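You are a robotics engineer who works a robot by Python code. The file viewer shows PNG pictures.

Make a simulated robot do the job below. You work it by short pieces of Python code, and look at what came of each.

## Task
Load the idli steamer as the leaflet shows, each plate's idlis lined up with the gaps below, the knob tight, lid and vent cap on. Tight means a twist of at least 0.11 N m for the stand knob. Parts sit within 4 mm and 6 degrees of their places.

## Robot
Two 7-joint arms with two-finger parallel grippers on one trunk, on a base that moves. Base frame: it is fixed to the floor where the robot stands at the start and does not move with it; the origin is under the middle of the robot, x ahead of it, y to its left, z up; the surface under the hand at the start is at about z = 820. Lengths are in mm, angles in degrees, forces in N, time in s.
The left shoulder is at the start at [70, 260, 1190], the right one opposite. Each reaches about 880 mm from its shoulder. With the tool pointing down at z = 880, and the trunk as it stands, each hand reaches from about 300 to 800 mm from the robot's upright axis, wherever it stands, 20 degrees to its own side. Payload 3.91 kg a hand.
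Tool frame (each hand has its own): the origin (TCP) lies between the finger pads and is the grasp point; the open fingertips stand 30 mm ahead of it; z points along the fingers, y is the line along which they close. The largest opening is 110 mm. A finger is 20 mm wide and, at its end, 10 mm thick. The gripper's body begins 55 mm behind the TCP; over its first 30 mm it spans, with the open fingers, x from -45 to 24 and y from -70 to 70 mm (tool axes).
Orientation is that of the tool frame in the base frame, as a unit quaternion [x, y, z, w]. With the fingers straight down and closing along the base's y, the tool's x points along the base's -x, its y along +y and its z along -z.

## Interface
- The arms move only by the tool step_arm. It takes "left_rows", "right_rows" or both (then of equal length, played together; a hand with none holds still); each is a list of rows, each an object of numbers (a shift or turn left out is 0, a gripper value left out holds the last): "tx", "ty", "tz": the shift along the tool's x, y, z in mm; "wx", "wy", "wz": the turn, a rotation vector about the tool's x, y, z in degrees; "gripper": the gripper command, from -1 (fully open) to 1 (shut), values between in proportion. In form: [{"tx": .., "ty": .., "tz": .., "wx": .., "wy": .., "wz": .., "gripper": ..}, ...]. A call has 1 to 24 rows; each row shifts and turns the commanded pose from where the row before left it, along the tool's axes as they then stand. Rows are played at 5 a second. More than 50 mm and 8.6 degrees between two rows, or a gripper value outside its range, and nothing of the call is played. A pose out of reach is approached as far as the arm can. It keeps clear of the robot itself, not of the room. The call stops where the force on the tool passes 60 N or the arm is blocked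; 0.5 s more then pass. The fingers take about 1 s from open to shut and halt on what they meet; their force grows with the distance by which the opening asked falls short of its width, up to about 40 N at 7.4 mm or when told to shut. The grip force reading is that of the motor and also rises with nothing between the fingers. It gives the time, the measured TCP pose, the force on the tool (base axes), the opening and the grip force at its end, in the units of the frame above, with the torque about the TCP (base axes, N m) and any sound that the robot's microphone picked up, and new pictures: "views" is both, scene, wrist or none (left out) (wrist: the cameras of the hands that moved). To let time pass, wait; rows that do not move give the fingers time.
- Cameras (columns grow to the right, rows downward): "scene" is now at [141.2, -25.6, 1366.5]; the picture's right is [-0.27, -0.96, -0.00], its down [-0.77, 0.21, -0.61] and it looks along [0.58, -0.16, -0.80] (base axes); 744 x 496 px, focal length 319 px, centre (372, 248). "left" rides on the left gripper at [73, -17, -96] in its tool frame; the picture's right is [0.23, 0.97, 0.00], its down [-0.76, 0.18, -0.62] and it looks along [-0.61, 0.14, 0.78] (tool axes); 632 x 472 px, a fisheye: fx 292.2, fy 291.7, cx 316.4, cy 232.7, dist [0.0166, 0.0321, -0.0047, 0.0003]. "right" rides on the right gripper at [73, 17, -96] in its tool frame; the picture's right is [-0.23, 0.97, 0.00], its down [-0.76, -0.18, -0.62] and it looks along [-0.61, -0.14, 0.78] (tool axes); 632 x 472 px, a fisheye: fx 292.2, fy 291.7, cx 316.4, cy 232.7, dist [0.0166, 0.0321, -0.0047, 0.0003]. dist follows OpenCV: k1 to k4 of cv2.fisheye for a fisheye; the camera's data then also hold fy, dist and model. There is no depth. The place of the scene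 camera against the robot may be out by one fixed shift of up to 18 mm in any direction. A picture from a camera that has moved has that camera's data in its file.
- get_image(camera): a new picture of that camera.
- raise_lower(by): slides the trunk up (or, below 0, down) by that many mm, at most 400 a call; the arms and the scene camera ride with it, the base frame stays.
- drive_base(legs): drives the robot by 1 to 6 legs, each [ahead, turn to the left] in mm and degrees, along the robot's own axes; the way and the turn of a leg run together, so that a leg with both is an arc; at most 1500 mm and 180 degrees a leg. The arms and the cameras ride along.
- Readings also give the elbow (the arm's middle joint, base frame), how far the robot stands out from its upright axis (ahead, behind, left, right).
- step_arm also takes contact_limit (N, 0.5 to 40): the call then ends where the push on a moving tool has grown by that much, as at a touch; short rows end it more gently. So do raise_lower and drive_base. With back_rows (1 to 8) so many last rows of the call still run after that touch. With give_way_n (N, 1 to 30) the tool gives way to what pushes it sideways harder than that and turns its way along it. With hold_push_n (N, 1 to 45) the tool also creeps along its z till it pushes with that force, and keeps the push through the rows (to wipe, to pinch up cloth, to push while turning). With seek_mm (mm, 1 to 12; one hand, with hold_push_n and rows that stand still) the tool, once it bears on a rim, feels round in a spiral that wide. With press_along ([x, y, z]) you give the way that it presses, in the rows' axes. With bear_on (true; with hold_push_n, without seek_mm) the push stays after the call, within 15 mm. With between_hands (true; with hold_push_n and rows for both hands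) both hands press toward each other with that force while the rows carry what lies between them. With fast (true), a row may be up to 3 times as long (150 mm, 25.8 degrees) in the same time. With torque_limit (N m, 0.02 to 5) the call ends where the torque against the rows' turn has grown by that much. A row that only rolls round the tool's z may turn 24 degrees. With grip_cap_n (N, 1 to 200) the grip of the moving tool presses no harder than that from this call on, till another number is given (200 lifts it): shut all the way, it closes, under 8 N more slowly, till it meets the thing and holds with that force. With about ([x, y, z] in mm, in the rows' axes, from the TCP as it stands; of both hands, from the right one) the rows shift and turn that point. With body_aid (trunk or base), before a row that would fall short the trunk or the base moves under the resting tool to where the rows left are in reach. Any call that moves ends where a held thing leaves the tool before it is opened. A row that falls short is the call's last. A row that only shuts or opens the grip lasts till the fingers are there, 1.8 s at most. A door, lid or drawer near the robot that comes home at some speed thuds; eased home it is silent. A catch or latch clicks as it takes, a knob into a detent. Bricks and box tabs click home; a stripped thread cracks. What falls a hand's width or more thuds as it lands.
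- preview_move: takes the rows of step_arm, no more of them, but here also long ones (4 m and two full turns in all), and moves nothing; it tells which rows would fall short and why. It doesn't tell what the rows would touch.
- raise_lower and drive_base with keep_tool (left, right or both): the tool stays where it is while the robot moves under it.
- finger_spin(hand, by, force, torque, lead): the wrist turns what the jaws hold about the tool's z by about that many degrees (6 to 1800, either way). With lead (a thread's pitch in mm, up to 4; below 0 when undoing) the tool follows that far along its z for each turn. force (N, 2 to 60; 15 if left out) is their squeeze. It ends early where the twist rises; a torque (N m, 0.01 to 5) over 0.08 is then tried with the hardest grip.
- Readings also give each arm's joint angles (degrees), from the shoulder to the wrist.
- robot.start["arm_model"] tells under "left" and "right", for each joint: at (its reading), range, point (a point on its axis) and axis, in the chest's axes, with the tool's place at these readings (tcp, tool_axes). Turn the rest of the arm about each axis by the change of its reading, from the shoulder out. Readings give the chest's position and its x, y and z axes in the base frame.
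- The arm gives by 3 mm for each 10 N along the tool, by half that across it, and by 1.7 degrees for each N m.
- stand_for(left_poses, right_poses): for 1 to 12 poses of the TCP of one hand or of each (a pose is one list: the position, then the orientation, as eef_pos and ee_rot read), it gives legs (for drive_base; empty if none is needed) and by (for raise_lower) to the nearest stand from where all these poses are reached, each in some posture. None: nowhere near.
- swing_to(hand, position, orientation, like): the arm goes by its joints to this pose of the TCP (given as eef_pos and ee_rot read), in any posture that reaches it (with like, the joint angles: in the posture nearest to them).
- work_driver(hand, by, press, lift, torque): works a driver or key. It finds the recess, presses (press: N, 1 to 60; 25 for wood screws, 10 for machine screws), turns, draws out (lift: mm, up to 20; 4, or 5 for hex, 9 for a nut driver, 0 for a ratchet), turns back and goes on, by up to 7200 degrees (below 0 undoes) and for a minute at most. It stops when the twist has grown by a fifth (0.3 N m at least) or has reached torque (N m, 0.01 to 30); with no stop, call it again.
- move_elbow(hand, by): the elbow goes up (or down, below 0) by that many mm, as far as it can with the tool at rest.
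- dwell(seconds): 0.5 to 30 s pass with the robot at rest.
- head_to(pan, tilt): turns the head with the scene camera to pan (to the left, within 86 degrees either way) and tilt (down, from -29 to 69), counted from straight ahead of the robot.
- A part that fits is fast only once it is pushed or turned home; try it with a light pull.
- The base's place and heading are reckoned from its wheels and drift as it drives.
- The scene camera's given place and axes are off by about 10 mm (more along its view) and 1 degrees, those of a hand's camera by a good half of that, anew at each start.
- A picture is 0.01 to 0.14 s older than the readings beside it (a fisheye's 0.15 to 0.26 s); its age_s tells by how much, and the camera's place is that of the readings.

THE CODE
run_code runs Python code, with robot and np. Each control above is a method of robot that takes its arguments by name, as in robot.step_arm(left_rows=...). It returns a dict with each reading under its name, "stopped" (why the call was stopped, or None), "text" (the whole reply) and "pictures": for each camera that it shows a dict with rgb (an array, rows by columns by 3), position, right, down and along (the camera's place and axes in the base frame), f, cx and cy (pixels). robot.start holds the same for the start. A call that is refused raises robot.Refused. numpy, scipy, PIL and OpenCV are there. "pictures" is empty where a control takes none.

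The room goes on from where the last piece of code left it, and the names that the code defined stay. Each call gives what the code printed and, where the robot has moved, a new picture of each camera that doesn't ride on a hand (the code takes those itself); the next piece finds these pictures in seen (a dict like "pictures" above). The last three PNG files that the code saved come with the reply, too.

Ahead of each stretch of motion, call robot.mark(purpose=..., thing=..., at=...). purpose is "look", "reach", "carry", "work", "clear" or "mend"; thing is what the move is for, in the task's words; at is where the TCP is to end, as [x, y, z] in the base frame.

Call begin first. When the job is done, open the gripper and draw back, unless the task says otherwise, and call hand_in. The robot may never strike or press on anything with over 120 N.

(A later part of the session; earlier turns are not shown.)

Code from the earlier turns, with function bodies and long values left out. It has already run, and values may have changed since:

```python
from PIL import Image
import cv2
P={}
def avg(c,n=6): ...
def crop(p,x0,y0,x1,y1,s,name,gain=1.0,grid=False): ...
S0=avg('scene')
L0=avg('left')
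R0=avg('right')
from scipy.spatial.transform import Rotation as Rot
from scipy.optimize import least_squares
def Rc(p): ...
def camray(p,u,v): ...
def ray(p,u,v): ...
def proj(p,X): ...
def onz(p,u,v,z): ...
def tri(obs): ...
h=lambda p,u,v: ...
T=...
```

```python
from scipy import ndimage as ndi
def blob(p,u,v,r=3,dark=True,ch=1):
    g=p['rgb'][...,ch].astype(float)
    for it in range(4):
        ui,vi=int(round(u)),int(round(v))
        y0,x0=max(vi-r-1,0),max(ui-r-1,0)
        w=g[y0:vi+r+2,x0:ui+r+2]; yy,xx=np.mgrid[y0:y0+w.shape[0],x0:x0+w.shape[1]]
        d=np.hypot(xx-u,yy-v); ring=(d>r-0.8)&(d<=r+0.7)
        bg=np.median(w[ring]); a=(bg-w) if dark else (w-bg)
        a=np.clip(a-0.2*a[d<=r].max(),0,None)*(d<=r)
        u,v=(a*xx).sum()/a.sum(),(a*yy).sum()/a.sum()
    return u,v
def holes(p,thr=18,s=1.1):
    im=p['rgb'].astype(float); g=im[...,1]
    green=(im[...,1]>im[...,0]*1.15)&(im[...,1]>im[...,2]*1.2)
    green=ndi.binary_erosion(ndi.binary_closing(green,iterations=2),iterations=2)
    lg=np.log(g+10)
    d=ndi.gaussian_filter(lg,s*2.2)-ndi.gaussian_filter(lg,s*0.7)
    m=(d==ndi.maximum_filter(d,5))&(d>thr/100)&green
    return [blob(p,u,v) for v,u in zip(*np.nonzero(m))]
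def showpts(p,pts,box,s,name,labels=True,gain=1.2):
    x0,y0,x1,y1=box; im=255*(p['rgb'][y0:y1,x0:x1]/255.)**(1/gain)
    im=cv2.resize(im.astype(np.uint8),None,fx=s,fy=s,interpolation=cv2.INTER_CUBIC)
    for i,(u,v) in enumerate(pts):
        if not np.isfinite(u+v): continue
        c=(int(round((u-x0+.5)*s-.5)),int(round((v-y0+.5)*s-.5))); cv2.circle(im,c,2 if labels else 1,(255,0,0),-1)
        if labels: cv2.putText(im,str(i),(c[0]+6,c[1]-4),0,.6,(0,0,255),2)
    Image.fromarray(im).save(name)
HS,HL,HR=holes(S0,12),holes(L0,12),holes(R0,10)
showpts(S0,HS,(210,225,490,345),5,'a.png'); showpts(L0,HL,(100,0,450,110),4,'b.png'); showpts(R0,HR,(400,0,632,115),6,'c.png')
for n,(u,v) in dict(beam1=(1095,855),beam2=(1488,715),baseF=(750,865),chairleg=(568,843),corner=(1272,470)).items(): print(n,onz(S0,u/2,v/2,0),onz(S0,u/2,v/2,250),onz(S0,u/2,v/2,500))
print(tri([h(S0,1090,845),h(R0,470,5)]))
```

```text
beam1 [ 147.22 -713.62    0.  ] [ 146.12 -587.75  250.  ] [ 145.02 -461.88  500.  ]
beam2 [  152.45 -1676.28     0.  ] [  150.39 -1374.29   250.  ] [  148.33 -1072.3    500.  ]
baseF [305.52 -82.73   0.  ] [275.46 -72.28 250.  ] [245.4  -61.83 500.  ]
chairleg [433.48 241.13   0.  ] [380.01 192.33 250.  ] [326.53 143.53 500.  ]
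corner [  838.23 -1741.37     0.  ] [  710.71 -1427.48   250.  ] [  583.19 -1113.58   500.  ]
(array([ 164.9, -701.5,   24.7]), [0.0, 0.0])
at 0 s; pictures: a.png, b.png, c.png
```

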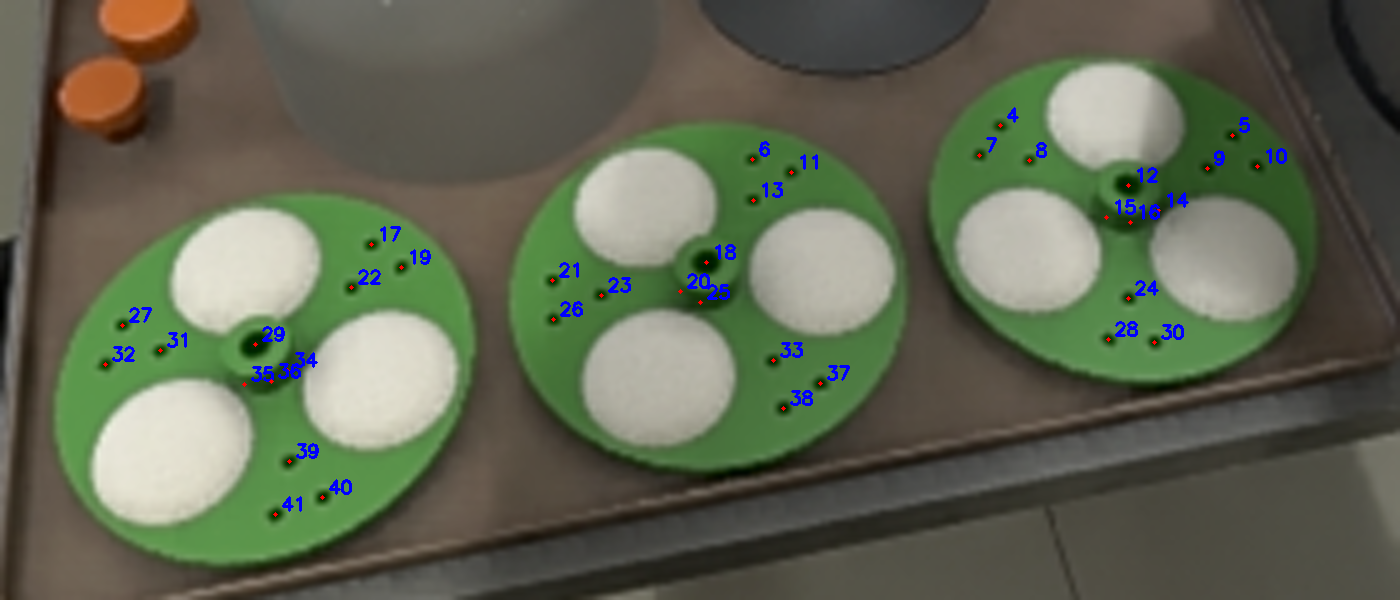

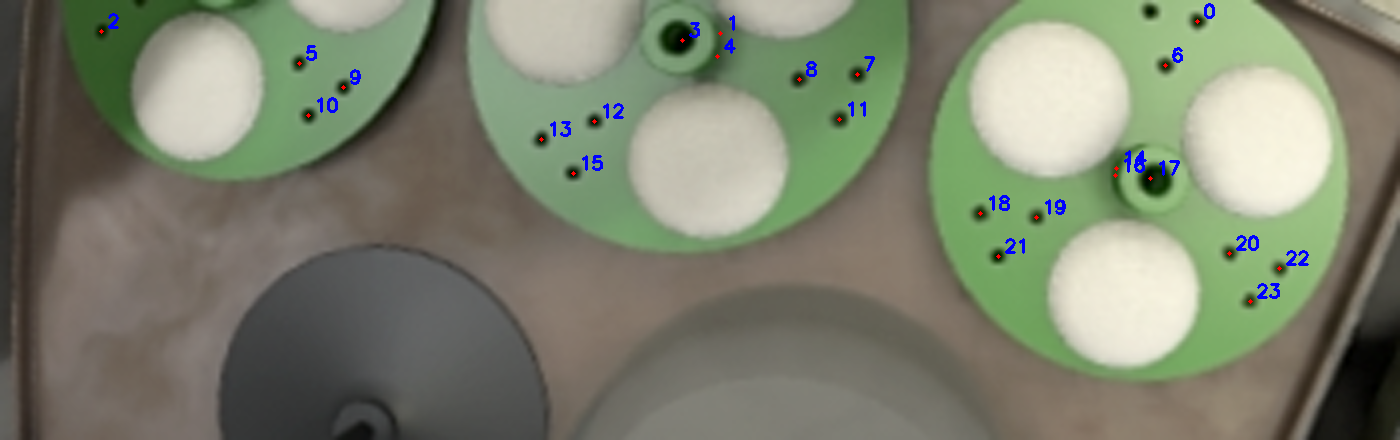

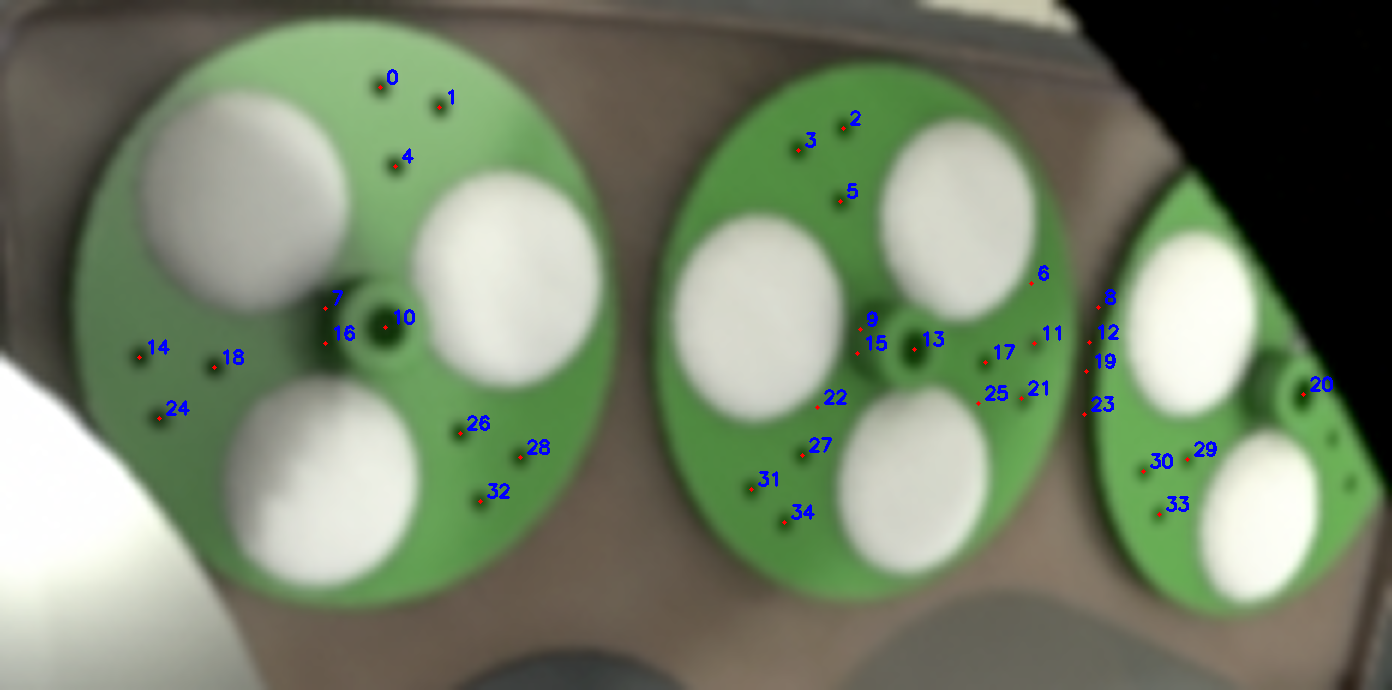

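```python
def corr(p,c):
    q=dict(p); R=Rc(p); U,_,Vt=np.linalg.svd(R); R=U@Vt
    q['position']=np.array(p['position'])+R@c[:3]; R2=R@Rot.from_rotvec(np.radians(c[3:6])).as_matrix()
    q['right'],q['down'],q['along']=R2.T; return q
def holepts(x,y,z,yaw,g):  # yaw = direction of a gap
    out=[]
    for k in range(3):
        for r,da in ((g[0],0),(g[1],-g[2]),(g[1],g[2])):
            a=np.radians(yaw+120*k+da); out.append([x+r*np.cos(a),y+r*np.sin(a),z])
    return np.array(out)
grp={'A':[(22,19,17),(31,27,32),(39,41,40)],'B':[(13,11,6),(23,21,26),(33,38,37)],'C':[(9,10,5),(8,4,7),(24,28,30)]}
Lm={22:19,19:18,17:21,31:20,27:23,32:22,39:6,41:0,6:15,11:13,13:12,21:11,26:7,23:8,4:10,7:9,8:5,5:2}
Rm={22:29,19:30,17:33,6:34,11:31,13:27,21:21,26:11,23:17,33:5,37:3,38:2,4:32,7:28,8:26,5:24,10:14,9:18,24:4,28:1,30:0}
OB=[]
for pl,gs in grp.items():
    for i,s in enumerate(sum(gs,())):
        OB.append(('S0',pl,i,HS[s]))
        if s in Lm: OB.append(('L0',pl,i,HL[Lm[s]]))
        if s in Rm: OB.append(('R0',pl,i,HR[Rm[s]]))
FP={k:[(('S0' if o[0] is S0 else 'L0' if o[0] is L0 else 'R0'),o[1:]) for o in T[k]] for k in ['rodtop','rodbase','vent','cap','knob','potknob','leafBR','leafBL']}
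FP['vent']=[('S0',(200+468/5-.4,160+158/5-.4)),('L0',(130+817/5-.4,40+557/5-.4)),('R0',(400+1207/6-.42,994/6-.42))]
FP['rodtop']=[('S0',(200+898/5-.4,160+82/5-.4)),('L0',(130+163/5-.4,40+445/5-.4)),('R0',(400+757/6-.42,1052/6-.42))]
FP['rodbase']=[('S0',(200+894/5-.4,160+257/5-.4)),('L0',(130+305/5-.4,40+342/5-.4)),('R0',(400+574/6-.42,893/6-.42))]
FP['cap']=[('S0',(200+196/5-.4,160+334/5-.4)),('L0',(130+1216/5-.4,40+621/5-.4)),('R0',(400+1240/6-.42,912/6-.42))]
FP['knob']=[('S0',(200+152/5-.4,160+419/5-.4)),('L0',(130+1316/5-.4,40+510/5-.4))]
FP['hubA']=[('S0',HS[29]),('L0',(388.3,44.6)),('R0',HR[20])]
FP['hubB']=[('S0',HS[18]),('L0',(269.1,9.0)),('R0',HR[13])]
FP['hubC']=[('S0',HS[12]),('R0',HR[10])]
V0={'S0':S0,'L0':L0,'R0':R0}
keys=list(FP)
def unpack(x):
    cams={n:corr(V0[n],x[6*i:6*i+6]) for i,n in enumerate(['S0','L0','R0'])}
    g=x[18:21]; z=x[21]; pl={n:x[22+3*i:25+3*i] for i,n in enumerate('ABC')}
    fp={k:x[31+3*i:34+3*i] for i,k in enumerate(keys)}; return cams,g,z,pl,fp
def res(x):
    cams,g,z,pl,fp=unpack(x); r=[]
    H={n:holepts(pl[n][0],pl[n][1],z,pl[n][2],g) for n in pl}
    for v,n,i,uv in OB: r+=list((proj(cams[v],H[n][i])[0]-uv)/0.2)
    for k in keys:
        for v,uv in FP[k]: r+=list((proj(cams[v],fp[k])[0]-uv)/(2.5 if k in('potknob','leafBR','leafBL') else 0.6))
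    r+=list(x[:3]/12)+list(x[3:6]/0.8)+list(x[6:9]/3.5)+list(x[9:12]/.45)+list(x[12:15]/3.5)+list(x[15:18]/.45)
    return np.array(r)
x0=np.r_[np.zeros(18),40,57,8,840,455,88,-60,446,-72,-30,436,-235,-80,np.concatenate([tri([(V0[v],*uv) for v,uv in FP[k]])[0] for k in keys])]
sol=least_squares(res,x0,loss='soft_l1'); cams,g,z,pl,fp=unpack(sol.x)
print(sol.cost,sol.x[:18].reshape(3,6),g,z,pl); 
for k in fp: print(k,fp[k])
print(np.std(sol.fun[:2*len(OB)])*.2, sol.fun[2*len(OB):])
```

```text
11.602519130706078 [[ 2.87 11.62 14.15 -0.88 -0.13 -0.03]
 [ 0.21  0.72 -0.41  0.11 -0.11  0.28]
 [-0.09  0.13 -0.27  0.2  -0.02 -0.37]] [40.05 58.09  8.03] 836.3661871489909 {'A': array([449.99,  89.4 , -53.43]), 'B': array([440.46, -70.62, -38.36]), 'C': array([ 431.06, -230.54,  -78.39])}
rodtop [ 594.43 -166.86  937.12]
rodbase [ 594.48 -166.68  840.38]
vent [598.    -2.29 935.61]
cap [630.42 125.93 839.72]
knob [585.37 142.96 843.34]
potknob [ 473.36 -456.14 1121.4 ]
leafBR [ 685.64 -271.9   825.4 ]
leafBL [708.75 146.6  829.59]
hubA [450.02  89.42 851.27]
hubB [440.42 -70.39 851.2 ]
hubC [ 430.79 -230.8   851.62]
0.07516624291477775 [-0.4  -0.14 -0.07 -0.29 -0.15  0.17 -0.4  -0.73  0.19 -0.78 -0.35  0.27 -0.35  0.14 -0.28  0.06  0.03 -0.11 -0.17 -0.41  0.2  -0.44 -0.32  0.2  -0.19 -0.01
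 -0.15 -0.06 -0.22 -0.31 -0.09 -0.13  0.08 -0.07  0.08 -0.03  0.02  0.    0.02  0.01  0.06  0.03  0.03  0.    0.02  0.04 -0.12  0.07 -0.15  0.13  0.06 -0.16
  0.04  0.04  0.02  0.03  0.24  0.97  1.18 -1.1  -0.16 -0.04  0.06  0.21 -0.12  0.24 -0.24  0.62 -0.02  0.04 -0.08  0.44 -0.05 -0.83]
at 0 s; pictures: none, as the robot has not moved
```

```python
CS,CL,CR=cams['S0'],cams['L0'],cams['R0']
def circ(c,r,n=72): 
    a=np.linspace(0,2*np.pi,n,endpoint=False); return np.c_[c[0]+r*np.cos(a),c[1]+r*np.sin(a),np.full(n,c[2])]
def fitcirc(obs,x0,fix={}):
    def full(x):
        x=np.array(x,float)
        for k,v in fix.items(): x[k]=v
        return x
    def f(x):
        x=full(x); r=[]
        for p,pts in obs:
            for u,v in pts:
                X=onz(p,u,v,x[2]); r.append(np.hypot(*(X[:2]-x[:2]))-x[3])
        return r
    s=least_squares(f,x0,loss='soft_l1'); return full(s.x),np.std(s.fun)
def cp(pts,x0,y0,s): return [(x0+(u+.5)/s-.5,y0+(v+.5)/s-.5) for u,v in pts]
bL=cp([(88,400),(110,300),(160,222),(260,178),(330,188),(450,268),(550,390),(615,520),(647,660),(610,790),(540,853),(450,870),(350,843),(230,745),(140,610),(100,500)],0,90,8)
bS=cp([(148,370),(165,310),(240,228),(380,197),(500,212),(600,255),(170,440),(240,510),(340,560),(450,580)],430,100,8)
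print('bowl rim',fitcirc([(CL,bL),(CS,bS)],[740,-490,880,85]))
fL=cp([(305,225),(272,300),(272,400),(300,520),(360,625),(450,692),(540,718),(600,714)],0,90,8)
fS=cp([(205,408),(260,370),(340,358),(440,368),(520,396),(565,425)],430,100,8)
print('bowl floor',fitcirc([(CL,fL),(CS,fS)],[740,-490,825,75]))
pS=cp([(1043,212),(1070,175),(1130,160),(1290,205),(1347,268),(1325,305),(1260,315),(1170,303),(1090,270)],0,0,2)
pR=cp([(345,305),(400,165),(500,88),(620,64),(760,100),(860,190),(900,280),(830,490),(650,570),(500,545)],0,0,2)
print('pot top',fitcirc([(CR,pR),(CS,pS)],[470,-455,1090,110]))
print('pot base',fitcirc([(CS,cp([(955,440),(975,495),(1020,528),(1075,540),(1125,528),(1150,505)],0,0,2))],[470,-455,820,110],{2:820}))
sS=cp([(738,285),(780,205),(893,398),(1048,285),(1000,205),(790,365),(1000,365)],200,160,5)
sL=cp([(125,305),(175,165),(325,105),(470,170),(535,320),(495,465),(170,450)],130,40,5)
sR=cp([(343,900),(400,755),(570,650),(700,700),(743,830),(700,965)],400,0,6)
print('stand',fitcirc([(CL,sL),(CS,sS),(CR,sR)],[594,-167,825,60]))
lR=cp([(998,1030),(1040,900),(1130,790),(1240,747),(1320,860),(1270,1040),(1040,1140)],400,0,6)
lL=cp([(560,510),(640,340),(825,270),(1010,345),(1088,510)],130,40,5)
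lS=cp([(310,230),(370,308),(470,325),(590,280),(650,185)],200,160,5)
print('lid top',fitcirc([(CL,lL),(CS,lS),(CR,lR)],[598,-2,920,60]))
print('lid bottom',fitcirc([(CL,cp([(700,195),(850,155),(1000,205)],130,40,5)),(CS,cp([(370,470),(510,508),(640,460),(700,400)],200,160,5)),(CR,cp([(772,890),(830,710),(920,615),(1010,592),(810,1010)],400,0,6))],[598,-2,822,78]))
print('plate',fitcirc([(CS,cp([(560,630),(620,500),(760,447),(900,505),(957,620)],200,160,5)),(CR,cp([(660,360),(720,165),(880,62),(1030,160),(1078,310),(1000,520),(850,600)],400,0,6))],[440,-70,836,75]))
print('vent',fitcirc([(CL,cp([(762,555),(817,505),(874,555),(817,607)],130,40,5))],[598,-2,935,11],{2:935.6}))
print('cap',fitcirc([(CL,cp([(1162,620),(1216,567),(1272,620),(1216,675)],130,40,5))],[630,126,839,17],{2:839.7}))
print('knob',fitcirc([(CL,cp([(1265,510),(1316,459),(1368,510),(1316,560)],130,40,5))],[585,143,843,17],{2:843.3}))
# leaflet: top corners lie over the bottom corners' lines
b1,b2=fp['leafBR'],fp['leafBL']; e=(b2-b1); e[2]=0; e/=np.linalg.norm(e)
for b,uv in ((b1,(804,69)),(b2,(370,104))):
    o,d=ray(CS,uv[0]/2,uv[1]/2); t=((b-o)@e)/(d@e); print('leaf top',o+t*d)
for n,(u,v) in dict(tFL=(412,728),tFR=(1305,546),wall=(830,262),wall2=(1030,238),trFL=(420,700),trFR=(985,590),trBR=(878,360),trBL=(443,420)).items(): print(n,onz(CS,u/2,v/2,820 if n[:2]!='tr' else 835))
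print(onz(CL,17,198,820),onz(CL,103,222,820))
```

```text
bowl rim (array([ 707.37, -474.57,  864.3 ,   93.13]), np.float64(2.68658948029733))
bowl floor (array([ 701.42, -466.92,  824.54,   73.23]), np.float64(1.9253239396898665))
pot top (array([ 473.94, -456.87, 1088.17,  102.14]), np.float64(1.8799682418897965))
pot base (array([ 473.87, -459.92,  820.  ,  101.44]), np.float64(1.0763678802182912))
stand (array([ 593.7 , -166.47,  828.06,   68.29]), np.float64(1.2010330813998302))
lid top (array([596.99,  -2.45, 919.29,  65.05]), np.float64(1.1009992859440327))
lid bottom (array([597.26,  -2.18, 824.9 ,  80.71]), np.float64(0.7775072312139375))
plate (array([440.56, -70.27, 836.89,  73.04]), np.float64(1.1819283712459099))
vent (array([597.82,  -1.9 , 935.6 ,  13.28]), np.float64(0.03952435964395957))
cap (array([631.17, 126.37, 839.7 ,  18.5 ]), np.float64(0.6553979126141802))
knob (array([585.38, 143.4 , 843.3 ,  16.52]), np.float64(0.22399270293314125))
leaf top [ 825.11 -279.6  1086.15]
leaf top [ 864.53  138.   1083.99]
tFL [361.9  190.99 820.  ]
tFR [ 311.78 -639.79  820.  ]
wall [ 878.08 -356.83  820.  ]
wall2 [ 855.92 -659.28  820.  ]
trFL [377.1  179.22 835.  ]
trFR [ 345.35 -309.3   835.  ]
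trBR [ 655.41 -334.41  835.  ]
trBL [692.83 162.5  835.  ]
[ 858.23 -674.61  820.  ] [ 876.93 -395.55  820.  ]
at 0 s; pictures: none, as the robot has not moved
```

```python
for z in (0,200,400,600,800,900,1000,1100,1200,1400): print(z,proj(CR,[155,-712,z])[0]*2,proj(CS,[155,-712,z])[0]*2)
crop(R0,0,0,260,200,5,'a.png',1.6); crop(S0,520,320,744,496,5,'b.png',1.6)
AM=robot.start['arm_model']
def fk(hand,q):
    m=AM[hand]; R=np.eye(3); t=np.zeros(3); pts=[]
    for i in range(7):
        p=np.array(m['point'][i]); a=np.array(m['axis'][i]); a=a/np.linalg.norm(a)
        pts.append(R@p+t)
        Ri=Rot.from_rotvec(a*np.radians(q[i]-m['at'][i])).as_matrix()
        t=t+R@(p-Ri@p); R=R@Ri
    return np.array(pts),R@np.array(m['tcp'])+t,R@np.array(m['tool_axes']).T
def Rdown(az): # az: azimuth of tool x (camera side)
    a=np.radians(az); x=np.array([np.cos(a),np.sin(a),0]); z=np.array([0,0,-1.]); return np.c_[x,np.cross(z,x),z]
print(Rot.from_matrix(Rdown(180)).as_quat())
def ik(hand,pos,R,chest,head,q0,j3=None,w=0.02):
    Rb=Rot.from_euler('z',head,degrees=True).as_matrix(); p=Rb.T@(np.array(pos)-chest); Rr=Rb.T@R
    rg=np.array(AM[hand]['range']); q0=np.clip(q0,rg[:,0]+.1,rg[:,1]-.1)
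    def f(q):
        _,t,Rt=fk(hand,q); r=np.r_[t-p,np.degrees(Rot.from_matrix(Rt@Rr.T).as_rotvec())*3,w*(q-q0)]
        return r if j3 is None else np.r_[r,(q[2]-j3)*0.3]
    s=least_squares(f,q0,bounds=(rg[:,0],rg[:,1])); pts,_,_=fk(hand,s.x)
    return s.x,np.linalg.norm(s.fun[:6]),pts@Rb.T+chest
TG=dict(stand=(594,-167,935),C=(431,-230,873),B=(440,-70,873),A=(450,89,873),knob=(585,143,862),lid=(598,-2,952),cap=(631,126,857),bowl=(705,-472,890),bowlhi=(705,-472,1110))
for ch in ([130,0,1290],):
  for n,p in TG.items():
    for j3 in (-60,-90,-120,60,90,120):
        q,e,pts=ik('right',p,Rdown(-40),np.array(ch),0,np.array([70,40,j3,80,0,40,0.]),j3)
        if e<3: print(n,j3,q.round(0),round(e,1),pts[3].round(0))
```

```text
0 [469.78   3.87] [1093.18  836.67]
200 [439.4   -6.21] [1147.03  816.59]
400 [395.91 -19.64] [1220.6   789.14]
600 [329.23 -38.07] [1327.16  749.39]
800 [216.8 -63.4] [1495.31  686.67]
900 [128.39 -78.43] [1621.98  639.42]
1000 [  2.83 -92.48] [1800.12  572.97]
1100 [-178.75  -97.35] [2069.13  472.63]
1200 [-435.46  -70.56] [2522.29  303.59]
1400 [-1101.44   258.  ] [ 6379.83 -1135.32]
[0. 1. 0. 0.]
stand -60 [ 80.  26. -94. 108. -84. -11.  32.] 1.3 [ 549. -396. 1229.]
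stand -90 [ 81.  25. -95. 108. -84. -11.  32.] 0.2 [ 550. -394. 1230.]
stand -120 [  96.   21. -120.  110.  -62.   -4.   36.] 0.0 [ 562. -370. 1314.]
C -60 [  68.   36. -103.  136.  -84.  -31.   50.] 2.8 [ 498. -458. 1162.]
C -90 [  69.   35. -104.  136.  -84.  -31.   51.] 0.9 [ 502. -453. 1165.]
C -120 [  79.   31. -120.  136.  -70.  -32.   51.] 0.0 [ 529. -433. 1213.]
B -60 [  72.    6. -106.  122.  -84.  -24.   67.] 1.7 [ 559. -272. 1166.]
B -90 [  73.    6. -106.  122.  -84.  -24.   67.] 0.6 [ 559. -269. 1168.]
B -120 [  83.    1. -120.  123.  -67.  -22.   69.] 0.0 [ 574. -241. 1229.]
A -60 [  71.  -16. -102.   94.  -84.  -19.   60.] 1.3 [ 534. -128. 1168.]
A -90 [  71.  -16. -102.   94.  -84.  -18.   61.] 0.4 [ 534. -127. 1169.]
A -120 [  86.  -22. -120.   97.  -62.   -7.   68.] 0.0 [ 540.  -95. 1252.]
lid -60 [ 84.   1. -96.  90. -84.  -6.  39.] 1.1 [ 576. -234. 1245.]
lid -90 [ 84.   1. -96.  90. -84.  -6.  39.] 0.2 [ 576. -233. 1246.]
lid -120 [  99.   -4. -120.   95.  -59.    7.   48.] 0.0 [ 573. -206. 1335.]
bowl -60 [ 67.  44. -69.  55. -84. -16. -43.] 0.7 [ 475. -500. 1185.]
bowl -90 [ 75.  45. -90.  59. -76.  -3. -36.] 0.0 [ 481. -504. 1217.]
bowl -120 [  88.   43. -120.   65.  -60.   11.  -24.] 0.0 [ 494. -498. 1263.]
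bowl 90 [ 76.  -0.  91.  56.  81. -11.  75.] 0.0 [ 567. -289. 1196.]
bowl 120 [ 88.   2. 120.  65.  61.  10.  59.] 0.0 [ 576. -302. 1261.]
bowlhi -60 [ 112.   46. -116.   73.  -84.   17.  -26.] 3.0 [ 466. -514. 1383.]
bowlhi -90 [ 112.   46. -117.   73.  -84.   18.  -26.] 1.4 [ 468. -512. 1385.]
bowlhi -120 [ 114.   45. -120.   73.  -83.   20.  -25.] 0.0 [ 469. -508. 1391.]
bowlhi 60 [105.  -3. 101.  73.  84.  18.  60.] 1.7 [ 567. -274. 1385.]
bowlhi 90 [106.  -2. 102.  72.  84.  18.  60.] 0.5 [ 567. -276. 1386.]
bowlhi 120 [115.   0. 120.  78.  65.  31.  51.] 0.0 [ 549. -289. 1436.]
at 0 s; pictures: a.png, b.png
```

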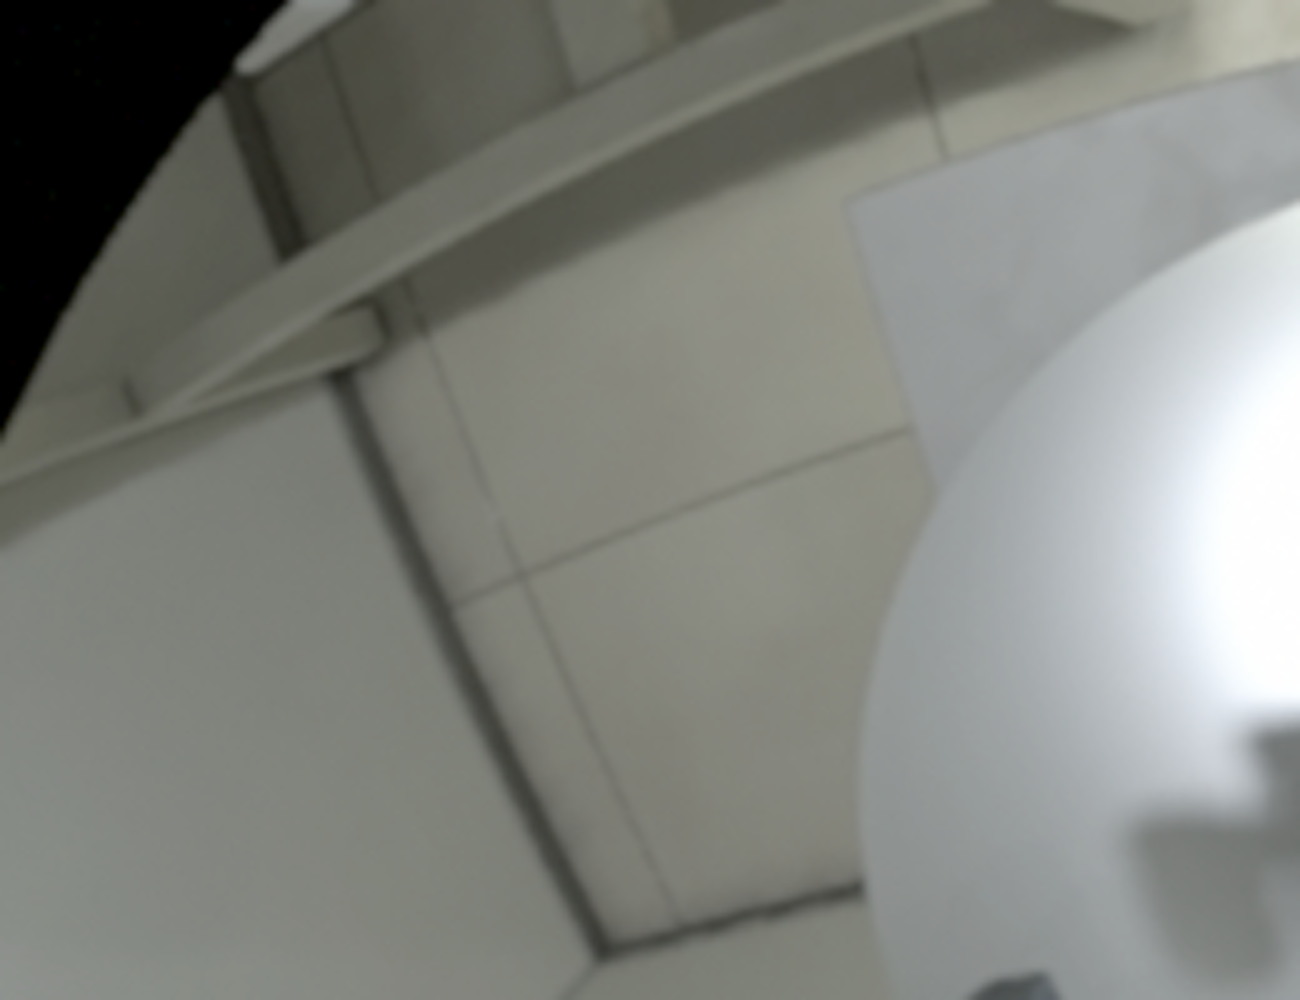

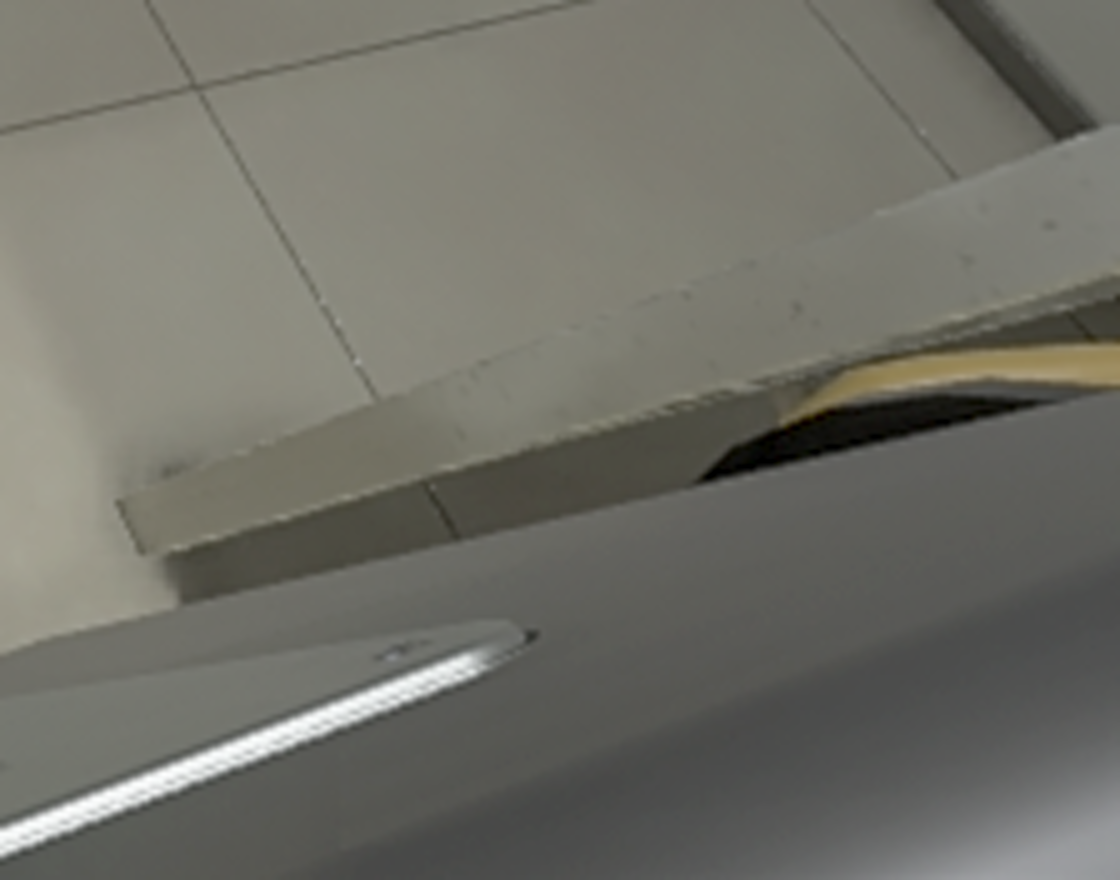

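```python
for uv in [(200,2),(100,35),(30,80),(75,66),(2,88)]:
    o,d=ray(CR,*uv); print(uv,o+d*(160-o[0])/d[0])
POT=np.array([474,-458.])
def dpot(X):
    r=np.hypot(*(X[:,:2]-POT).T); z=X[:,2]
    d1=np.hypot(np.maximum(r-103,0),np.maximum(z-1095,0)); d2=np.hypot(np.maximum(r-18,0),np.maximum(z-1125,0)); return np.minimum(d1,d2)
def clear(pts):
    s=np.linspace(0,1,12)[:,None]
    X=np.vstack([pts[a]+(pts[b]-pts[a])*s for a,b in((1,3),(3,4),(4,5))]); return dpot(X).min()
def fam(hand,p,az,chest,head):
    out=[]; sg=-1
    q=np.array([100,10,-130,90,-40,20,0.])
    for j3 in (-140,-125,-110,-95,-80):
        q,e,pts=ik(hand,p,Rdown(az),np.array(chest,float),head,q,j3)
        if e<2 and abs(q[2]-j3)<3: out.append((q,pts,clear(pts)))
    return out
for hand,ch,hd,az in (('left',[40,-300,1290],-30,-60),('left',[20,-340,1290],-30,-60),('left',[0,-320,1250],-35,-60),('right',[150,0,1340],0,-40)):
    print(hand,ch,hd)
    for n,p in TG.items():
        f=fam(hand,p,az,ch,hd)
        print('  ',n,len(f),*[f"{o[0].round(0).astype(int)} el{o[1][3].round(0).astype(int)} cl{o[2]:.0f}" for o in (f[:1]+f[-1:])])
```

```text
(200, 2) [ 160.   -762.    263.29]
(100, 35) [  160.   -1007.31   477.18]
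(30, 80) [  160.   -1294.41   530.02]
(75, 66) [  160.   -1294.16   305.58]
(2, 88) [  160.   -1271.75   656.97]
left [40, -300, 1290] -30
   stand 4 [ 108   52 -140  119  -53   -6  -61] el[ 584   19 1343] cl214 [ 79  61 -95 117 -79 -11 -65] el[ 568   60 1249] cl214
   C 3 [  91   29 -140  135  -50  -32  -26] el[ 609 -136 1271] cl107 [  73   39 -110  136  -77  -31  -25] el[ 594  -68 1189] cl108
   B 5 [  89   70 -140  139  -51  -36  -64] el[ 534  117 1262] cl286 [ 43  75 -80 139 -73 -35 -62] el[ 488  154 1199] cl286
   A 5 [ 109  113 -138  125  -68  -23 -109] el[ 310  256 1226] cl377 [  19  101  -80  126  -31  -21 -106] el[ 411  222 1332] cl377
   knob 5 [ 105   96 -140   96  -56   -5 -121] el[ 411  224 1263] cl377 [  38   93  -80   97  -47   -2 -117] el[ 428  215 1287] cl377
   lid 5 [ 120   83 -140  116  -70   -6  -90] el[ 477  180 1301] cl372 [ 66  85 -80 115 -78  -8 -91] el[ 469  185 1270] cl372
   cap 5 [  99   86 -140   89  -49    2 -117] el[ 463  191 1274] cl377 [  45   87  -80   88  -55   -1 -120] el[ 453  197 1258] cl377
   bowl 5 [  90    2 -140   49  -48   30  -61] el[ 556 -304 1266] cl101 [  76    0  -80   15  -79  -13 -108] el[ 535 -321 1206] cl105
   bowlhi 2 [ 115    4 -140   62  -56   43  -60] el[ 541 -279 1429] cl242 [ 109    6 -125   55  -74   35  -72] el[ 553 -277 1399] cl242
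left [20, -340, 1290] -30
   stand 5 [ 109   59 -140  115  -55   -5  -70] el[ 548   19 1336] cl214 [ 69  66 -81 113 -84 -11 -75] el[ 526   54 1231] cl214
   C 4 [  91   40 -140  135  -50  -32  -37] el[ 587 -103 1271] cl114 [ 63  51 -95 136 -84 -31 -36] el[ 550  -31 1167] cl114
   B 5 [  92   80 -140  134  -52  -31  -77] el[ 468  129 1270] cl286 [ 40  83 -80 134 -63 -30 -77] el[ 442  147 1237] cl286
   A 4 [  86  108 -125  118  -53  -16 -116] el[ 311  217 1279] cl360 [  17  103  -80  119  -27  -13 -111] el[ 388  182 1346] cl360
   knob 5 [ 104   94 -140   86  -54    1 -128] el[ 397  180 1265] cl360 [  37   93  -80   87  -47    4 -124] el[ 410  174 1284] cl360
   lid 5 [ 122   87 -140  108  -72   -4 -100] el[ 439  154 1291] cl360 [  66   88  -80  108  -76   -5 -101] el[ 436  156 1276] cl360
   cap 5 [  97   85 -140   79  -48    8 -123] el[ 448  146 1273] cl360 [  45   86  -80   77  -55    5 -128] el[ 436  154 1254] cl360
   bowl 5 [  91    8 -140   52  -47   29  -64] el[ 553 -313 1272] cl103 [  76    8  -80   27  -80  -13 -104] el[ 542 -311 1200] cl106
   bowlhi 3 [ 116    9 -140   65  -57   41  -64] el[ 535 -287 1431] cl242 [ 106   13 -113   53  -84   24  -82] el[ 554 -284 1380] cl242
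left [0, -320, 1250] -35
   stand 4 [ 117   65 -140  117  -63   -1  -69] el[ 536   33 1309] cl214 [ 86  72 -95 116 -82  -5 -71] el[ 528   54 1236] cl214
   C 4 [  98   45 -140  140  -54  -28  -32] el[ 583  -98 1267] cl114 [ 71  55 -97 141 -84 -24 -29] el[ 561  -39 1168] cl116
   B 5 [ 105   89 -140  139  -65  -26  -71] el[ 448  146 1233] cl286 [ 46  90 -80 139 -66 -26 -71] el[ 446  147 1230] cl286
   A 3 [  72  114 -111  122  -54  -12 -112] el[ 311  217 1278] cl344 [  12  111  -80  123  -22  -10 -107] el[ 400  162 1357] cl344
   knob 4 [ 104  103 -125   88  -68   -2 -130] el[ 374  192 1217] cl344 [  36  100  -80   91  -46    7 -120] el[ 408  173 1283] cl344
   lid 2 [ 88  93 -95 109 -83  -2 -99] el[ 431  159 1247] cl344 [ 72  93 -80 109 -82  -2 -99] el[ 432  159 1253] cl344
   cap 5 [ 114   95 -140   80  -65    2 -129] el[ 422  165 1223] cl344 [  46   93  -80   81  -56    7 -124] el[ 432  158 1248] cl344
   bowl 5 [  96   13 -140   55  -49   30  -64] el[ 551 -306 1262] cl100 [  79   15  -81   31  -84  -10 -100] el[ 546 -304 1185] cl101
   bowlhi 2 [ 118   12 -140   59  -65   45  -71] el[ 523 -292 1402] cl242 [ 112   14 -125   50  -81   35  -83] el[ 533 -295 1374] cl242
right [150, 0, 1340] 0
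   stand 4 [  99   12 -140  110  -42   -6   41] el[ 593 -322 1378] cl214 [ 74  25 -95 107 -82 -18  31] el[ 560 -395 1237] cl140
   C 3 [  81   23 -140  130  -49  -38   46] el[ 568 -391 1263] cl108 [  64   34 -110  130  -77  -39   45] el[ 509 -450 1184] cl59
   B 3 [  86  -10 -140  119  -46  -25   70] el[ 587 -178 1292] cl261 [  66    6 -110  117  -81  -32   64] el[ 562 -267 1175] cl133
   A 2 [  79  -23 -124   93  -61  -12   66] el[ 548  -88 1256] cl281 [  68  -17 -110   90  -77  -21   59] el[ 541 -119 1195] cl243
   knob 0
   lid 4 [ 103  -13 -140   97  -36    7   58] el[ 579 -153 1400] cl313 [ 76   1 -96  89 -84 -14  39] el[ 587 -233 1248] cl209
   cap 0
   bowl 5 [  90   40 -140   69  -41   16  -13] el[ 524 -486 1314] cl123 [ 65  45 -80  58 -74 -10 -40] el[ 484 -506 1224] cl98
   bowlhi 3 [ 119   45 -140   84  -63   23  -14] el[ 479 -512 1456] cl242 [ 105   50 -110   79  -83   11  -23] el[ 477 -533 1397] cl242
at 0 s; pictures: none, as the robot has not moved
```

```python
TG['Chi']=(470,-230,960);TG['mid']=(656,-339,1020)
for hand,ch,hd,az in (('right',[30,8,1290],30,-30),('right',[40,10,1360],30,-30),('right',[50,10,1340],25,-30)):
    print(hand,ch,hd)
    for n,p in TG.items():
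        f=fam(hand,p,az,ch,hd)
        print('  ',n,len(f),*[f"{o[0].round(0).astype(int)} el{o[1][3].round(0).astype(int)} cl{o[2]:.0f}" for o in (f[:1]+f[-1:])])
```

```text
right [30, 8, 1290] 30
   stand 5 [ 109   60 -140  117  -56   -6   21] el[ 555 -355 1335] cl211 [ 69  67 -81 115 -84 -12  17] el[ 533 -390 1231] cl128
   C 5 [  89   72 -140  138  -51  -36   23] el[ 515 -421 1264] cl97 [ 42  77 -80 139 -71 -34  25] el[ 472 -454 1207] cl71
   B 4 [  92   33 -140  133  -49  -30   58] el[ 600 -184 1277] cl254 [ 66  45 -97 134 -84 -29  58] el[ 570 -262 1167] cl136
   A 4 [  97    7 -140  115  -42  -12   69] el[ 562  -19 1315] cl325 [ 71  22 -96 112 -84 -21  60] el[ 572 -107 1169] cl251
   knob 4 [  95    8 -140   84  -41    9   48] el[ 566  -24 1296] cl321 [ 74  18 -95  76 -77 -12  27] el[ 572  -82 1187] cl271
   lid 4 [ 109   32 -140  109  -48    3   42] el[ 591 -179 1374] cl299 [ 84  42 -95 106 -82  -7  34] el[ 595 -233 1254] cl215
   cap 5 [  93   11 -140   77  -42   13   40] el[ 573  -41 1284] cl314 [ 68  19 -80  64 -83 -19  12] el[ 566  -95 1158] cl256
   bowl 5 [  97   76 -140   62  -51   20  -38] el[ 498 -441 1280] cl113 [ 58  78 -80  55 -69   7 -53] el[ 484 -450 1237] cl102
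   bowlhi 0
   Chi 5 [ 114   77 -140  144  -70  -18   31] el[ 492 -447 1310] cl137 [ 65  81 -81 144 -83 -15  31] el[ 475 -462 1257] cl128
   mid 2 [ 132   83 -140   99  -82    4  -16] el[ 465 -471 1319] cl162 [ 123   84 -128   98  -84    3  -16] el[ 464 -473 1310] cl162
right [40, 10, 1360] 30
   stand 5 [  97   57 -140  112  -47  -12   18] el[ 577 -336 1363] cl214 [ 58  65 -80 110 -75 -19  11] el[ 536 -384 1263] cl159
   C 5 [  74   67 -140  128  -34  -40   12] el[ 534 -397 1292] cl101 [ 30  73 -80 128 -56 -41  10] el[ 471 -449 1241] cl78
   B 4 [  81   33 -140  124  -44  -35   50] el[ 602 -181 1283] cl265 [ 54  44 -95 123 -77 -38  45] el[ 554 -273 1184] cl133
   A 4 [  86    7 -140  107  -42  -16   64] el[ 570  -16 1313] cl356 [ 61  21 -95 103 -80 -30  50] el[ 558 -115 1180] cl258
   knob 5 [  85    7 -140   76  -40    6   44] el[ 567  -14 1304] cl354 [ 60  16 -80  65 -78 -26  14] el[ 550  -83 1179] cl280
   lid 4 [  99   31 -140  105  -44   -3   40] el[ 609 -164 1388] cl336 [ 74  41 -95 101 -77 -15  29] el[ 597 -228 1275] cl239
   cap 5 [  83    9 -140   68  -40   10   37] el[ 573  -30 1294] cl346 [ 61  17 -80  56 -75 -23   4] el[ 555  -86 1187] cl280
   bowl 5 [  80   71 -140   58  -34   24  -29] el[ 522 -419 1313] cl118 [ 48  73 -80  49 -59  11 -52] el[ 500 -432 1269] cl115
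   bowlhi 0
   Chi 5 [  96   74 -140  136  -55  -29   22] el[ 517 -429 1350] cl137 [ 48  78 -80 137 -73 -28  23] el[ 484 -455 1293] cl137
   mid 5 [ 119   82 -140   98  -68    1  -16] el[ 479 -467 1373] cl162 [ 67  85 -80  97 -77  -4 -18] el[ 472 -473 1340] cl162
right [50, 10, 1340] 25
   stand 5 [ 100   50 -140  113  -48   -9   21] el[ 575 -338 1360] cl214 [ 62  58 -80 110 -81 -18  14] el[ 535 -389 1241] cl138
   C 5 [  79   61 -140  131  -41  -39   19] el[ 535 -404 1280] cl101 [ 37  68 -80 131 -69 -39  18] el[ 464 -458 1207] cl68
   B 4 [  85   26 -140  125  -46  -32   54] el[ 598 -182 1283] cl265 [ 57  38 -95 124 -83 -35  50] el[ 552 -274 1167] cl121
   A 4 [  90    1 -140  107  -41  -13   65] el[ 559  -22 1315] cl342 [ 63  15 -95 102 -83 -28  51] el[ 554 -118 1170] cl247
   knob 5 [  87    0 -140   75  -41    9   45] el[ 557  -21 1298] cl338 [ 62  10 -80  63 -81 -26  14] el[ 543  -83 1169] cl270
   lid 4 [ 101   23 -140  104  -44    0   41] el[ 599 -165 1387] cl324 [ 77  34 -95 100 -80 -12  30] el[ 594 -230 1265] cl228
   cap 5 [  85    3 -140   67  -41   13   37] el[ 563  -36 1286] cl330 [ 64  10 -80  53 -77 -23   3] el[ 548  -86 1177] cl271
   bowl 5 [  86   67 -140   61  -40   22  -31] el[ 515 -437 1306] cl118 [ 55  70 -80  51 -65   5 -53] el[ 491 -451 1253] cl109
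   bowlhi 1 [ 130   76 -140   69  -83   13  -45] el[ 469 -480 1395] cl242 [ 130   76 -140   69  -83   13  -45] el[ 469 -480 1395] cl242
   Chi 5 [ 100   66 -140  138  -57  -26   28] el[ 525 -427 1347] cl137 [ 56  72 -80 139 -82 -24  30] el[ 484 -460 1261] cl131
   mid 5 [ 118   74 -140  100  -66    4  -12] el[ 483 -470 1378] cl162 [ 73  78 -80  97 -84  -4 -16] el[ 473 -481 1314] cl162
at 0 s; pictures: none, as the robot has not moved
```

```python
for n,p in dict(bowl=(705,-472,885),bowlhi=(705,-472,1100),knob=(585,143,860),cap=(631,126,855),C=(431,-230,872)).items():
    f=fam('right',p,-10,[53,12,1380],25); print(n,len(f),*[f"{o[0].round(0).astype(int)} el{o[1][3].round(0).astype(int)} cl{o[2]:.0f}" for o in (f[:1]+f[-1:])])
ST={}
def upd(r,show=True):
    ST.update({k:v for k,v in r.items() if k not in('pictures',)})
    if show: print('t',r.get('clock'),'stop:',r.get('stopped'),'| pos',r.get('right_eef_pos'),'az %.1f'%azof(r),'F',r.get('right_wrist_force'),'T',r.get('right_ft_torque'),'gap',r.get('right_finger_gap'),'gf',r.get('right_grip_force'),'\n   q',r.get('right_joint angles'),'el',r.get('right_elbow'),'chest',r.get('chest position'))
    return r
def azof(r):
    R=Rot.from_quat(r['right_ee_rot']).as_matrix(); return np.degrees(np.arctan2(R[1,0],R[0,0]))
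robot.mark(purpose='reach',thing='stand',at=[648,-204,1363])
r=upd(robot.raise_lower(by=190))
r=upd(robot.drive_base(legs=[[55,25]])); print(r['text'])
robot.mark(purpose='look',thing='idli steamer parts and leaflet',at=list(r['right_eef_pos']))
r=upd(robot.head_to(pan=-48,tilt=53))
S1=avg('scene');R1=avg('right');L1=avg('left')
crop(S1,0,0,744,496,2,'a.png',1.2); crop(R1,0,0,632,472,2,'b.png',1.2)
```

```text
bowl 5 [  76   63 -140   55  -31   25  -46] el[ 526 -417 1313] cl115 [ 50  65 -80  43 -60   8 -76] el[ 501 -428 1263] cl111
bowlhi 3 [ 122   77 -140   70  -75   13  -63] el[ 473 -480 1417] cl234 [ 102   79 -110   67  -83    5  -67] el[ 471 -484 1391] cl234
knob 5 [  81   -1 -140   69  -40    8   22] el[ 552  -16 1299] cl356 [ 58   8 -80  56 -75 -28 -13] el[ 531  -78 1186] cl285
cap 5 [  79    2 -140   60  -40   13   14] el[ 555  -29 1287] cl348 [ 60   8 -80  46 -72 -24 -24] el[ 536  -75 1195] cl290
C 5 [  73   58 -140  124  -33  -39   -7] el[ 538 -392 1293] cl103 [ 31  66 -80 124 -60 -42 -12] el[ 456 -455 1228] cl71
t 1.6 stop: the arm was blocked (left hand on something outside, ahead, 1.42 m up); the commanded pose is now the measured one | pos [445.6, -447.1, 1238.2] az -179.9 F [0.3, 0.1, -0.4] T [0.02, -0.01, -0.02] gap 110.0 gf 0.0 
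   q [-19.6, 140.7, 22.4, 103.6, -69.7, 43.5, 131.1] el [197.4, -490.1, 1523.8] chest [-1.5, 0.5, 1247.2]
t 4.0 stop: stopped in leg 1: the robot was blocked (the scanner: something stands in an arm's way); the commanded pose is now the measured one | pos [450.2, -444.4, 1238.5] az -179.8 F [0.2, 0.1, 0.0] T [0.01, 0.03, 0.0] gap 110.0 gf 0.1 
   q [-19.5, 140.7, 22.4, 103.6, -69.7, 43.6, 131.1] el [203.6, -489.5, 1519.0] chest [-1.2, 0.0, 1248.3]
clock: 4.0
left_eef_pos: [528.7, 12.5, 1224.5]
left_ee_rot: [0.003, 1.0, 0.004, -0.005]
left_wrist_force: [0.9, 0.2, 0.1]
left_ft_torque: [0.04, 0.0, 0.0]
left_finger_gap: 110.0
left_grip_force: 0.1
left_joint angles: [142.8, -9.4, -137.6, 82.8, -36.3, 58.6, -172.4]
left_elbow: [311.5, 179.8, 1527.9]
right_eef_pos: [450.2, -444.4, 1238.5]
right_ee_rot: [-0.002, 1.0, 0.001, 0.001]
right_wrist_force: [0.2, 0.1, 0.0]
right_ft_torque: [0.01, 0.03, 0.0]
right_finger_gap: 110.0
right_grip_force: 0.1
right_joint angles: [-19.5, 140.7, 22.4, 103.6, -69.7, 43.6, 131.1]
right_elbow: [203.6, -489.5, 1519.0]
the left wrist leant on something, up to 24 N
trunk travel left (down, up): [-758.0, 182.0]
robot x, y, heading: [-1.1, 0.6, 0.5]
stands out: [576.0, 284.0, 326.0, 573.0]
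chest position: [-1.2, 0.0, 1248.3]
chest axes: [[1.0, 0.0058, 0.0009], [-0.0058, 1.0, 0.0], [-0.0009, 0.0, 1.0]]
head pan, tilt: [-15.5, 52.7]
hardest press of base, trunk or arm so far: 55 N
stops so far: 2
stopped in leg 1: the robot was blocked (the scanner: something stands in an arm's way); the commanded pose is now the measured one
t 5.4 stop: None | pos [450.1, -444.4, 1238.5] az -179.8 F [-0.5, -0.2, -0.1] T [-0.03, 0.03, 0.01] gap 110.0 gf 0.0 
   q [-19.5, 140.7, 22.4, 103.6, -69.7, 43.6, 131.1] el [203.6, -489.5, 1519.0] chest [-1.2, 0.1, 1248.3]
at 5 s; hardest press of base, trunk or arm so far: 55 N; pictures: scene, a.png, b.png
```

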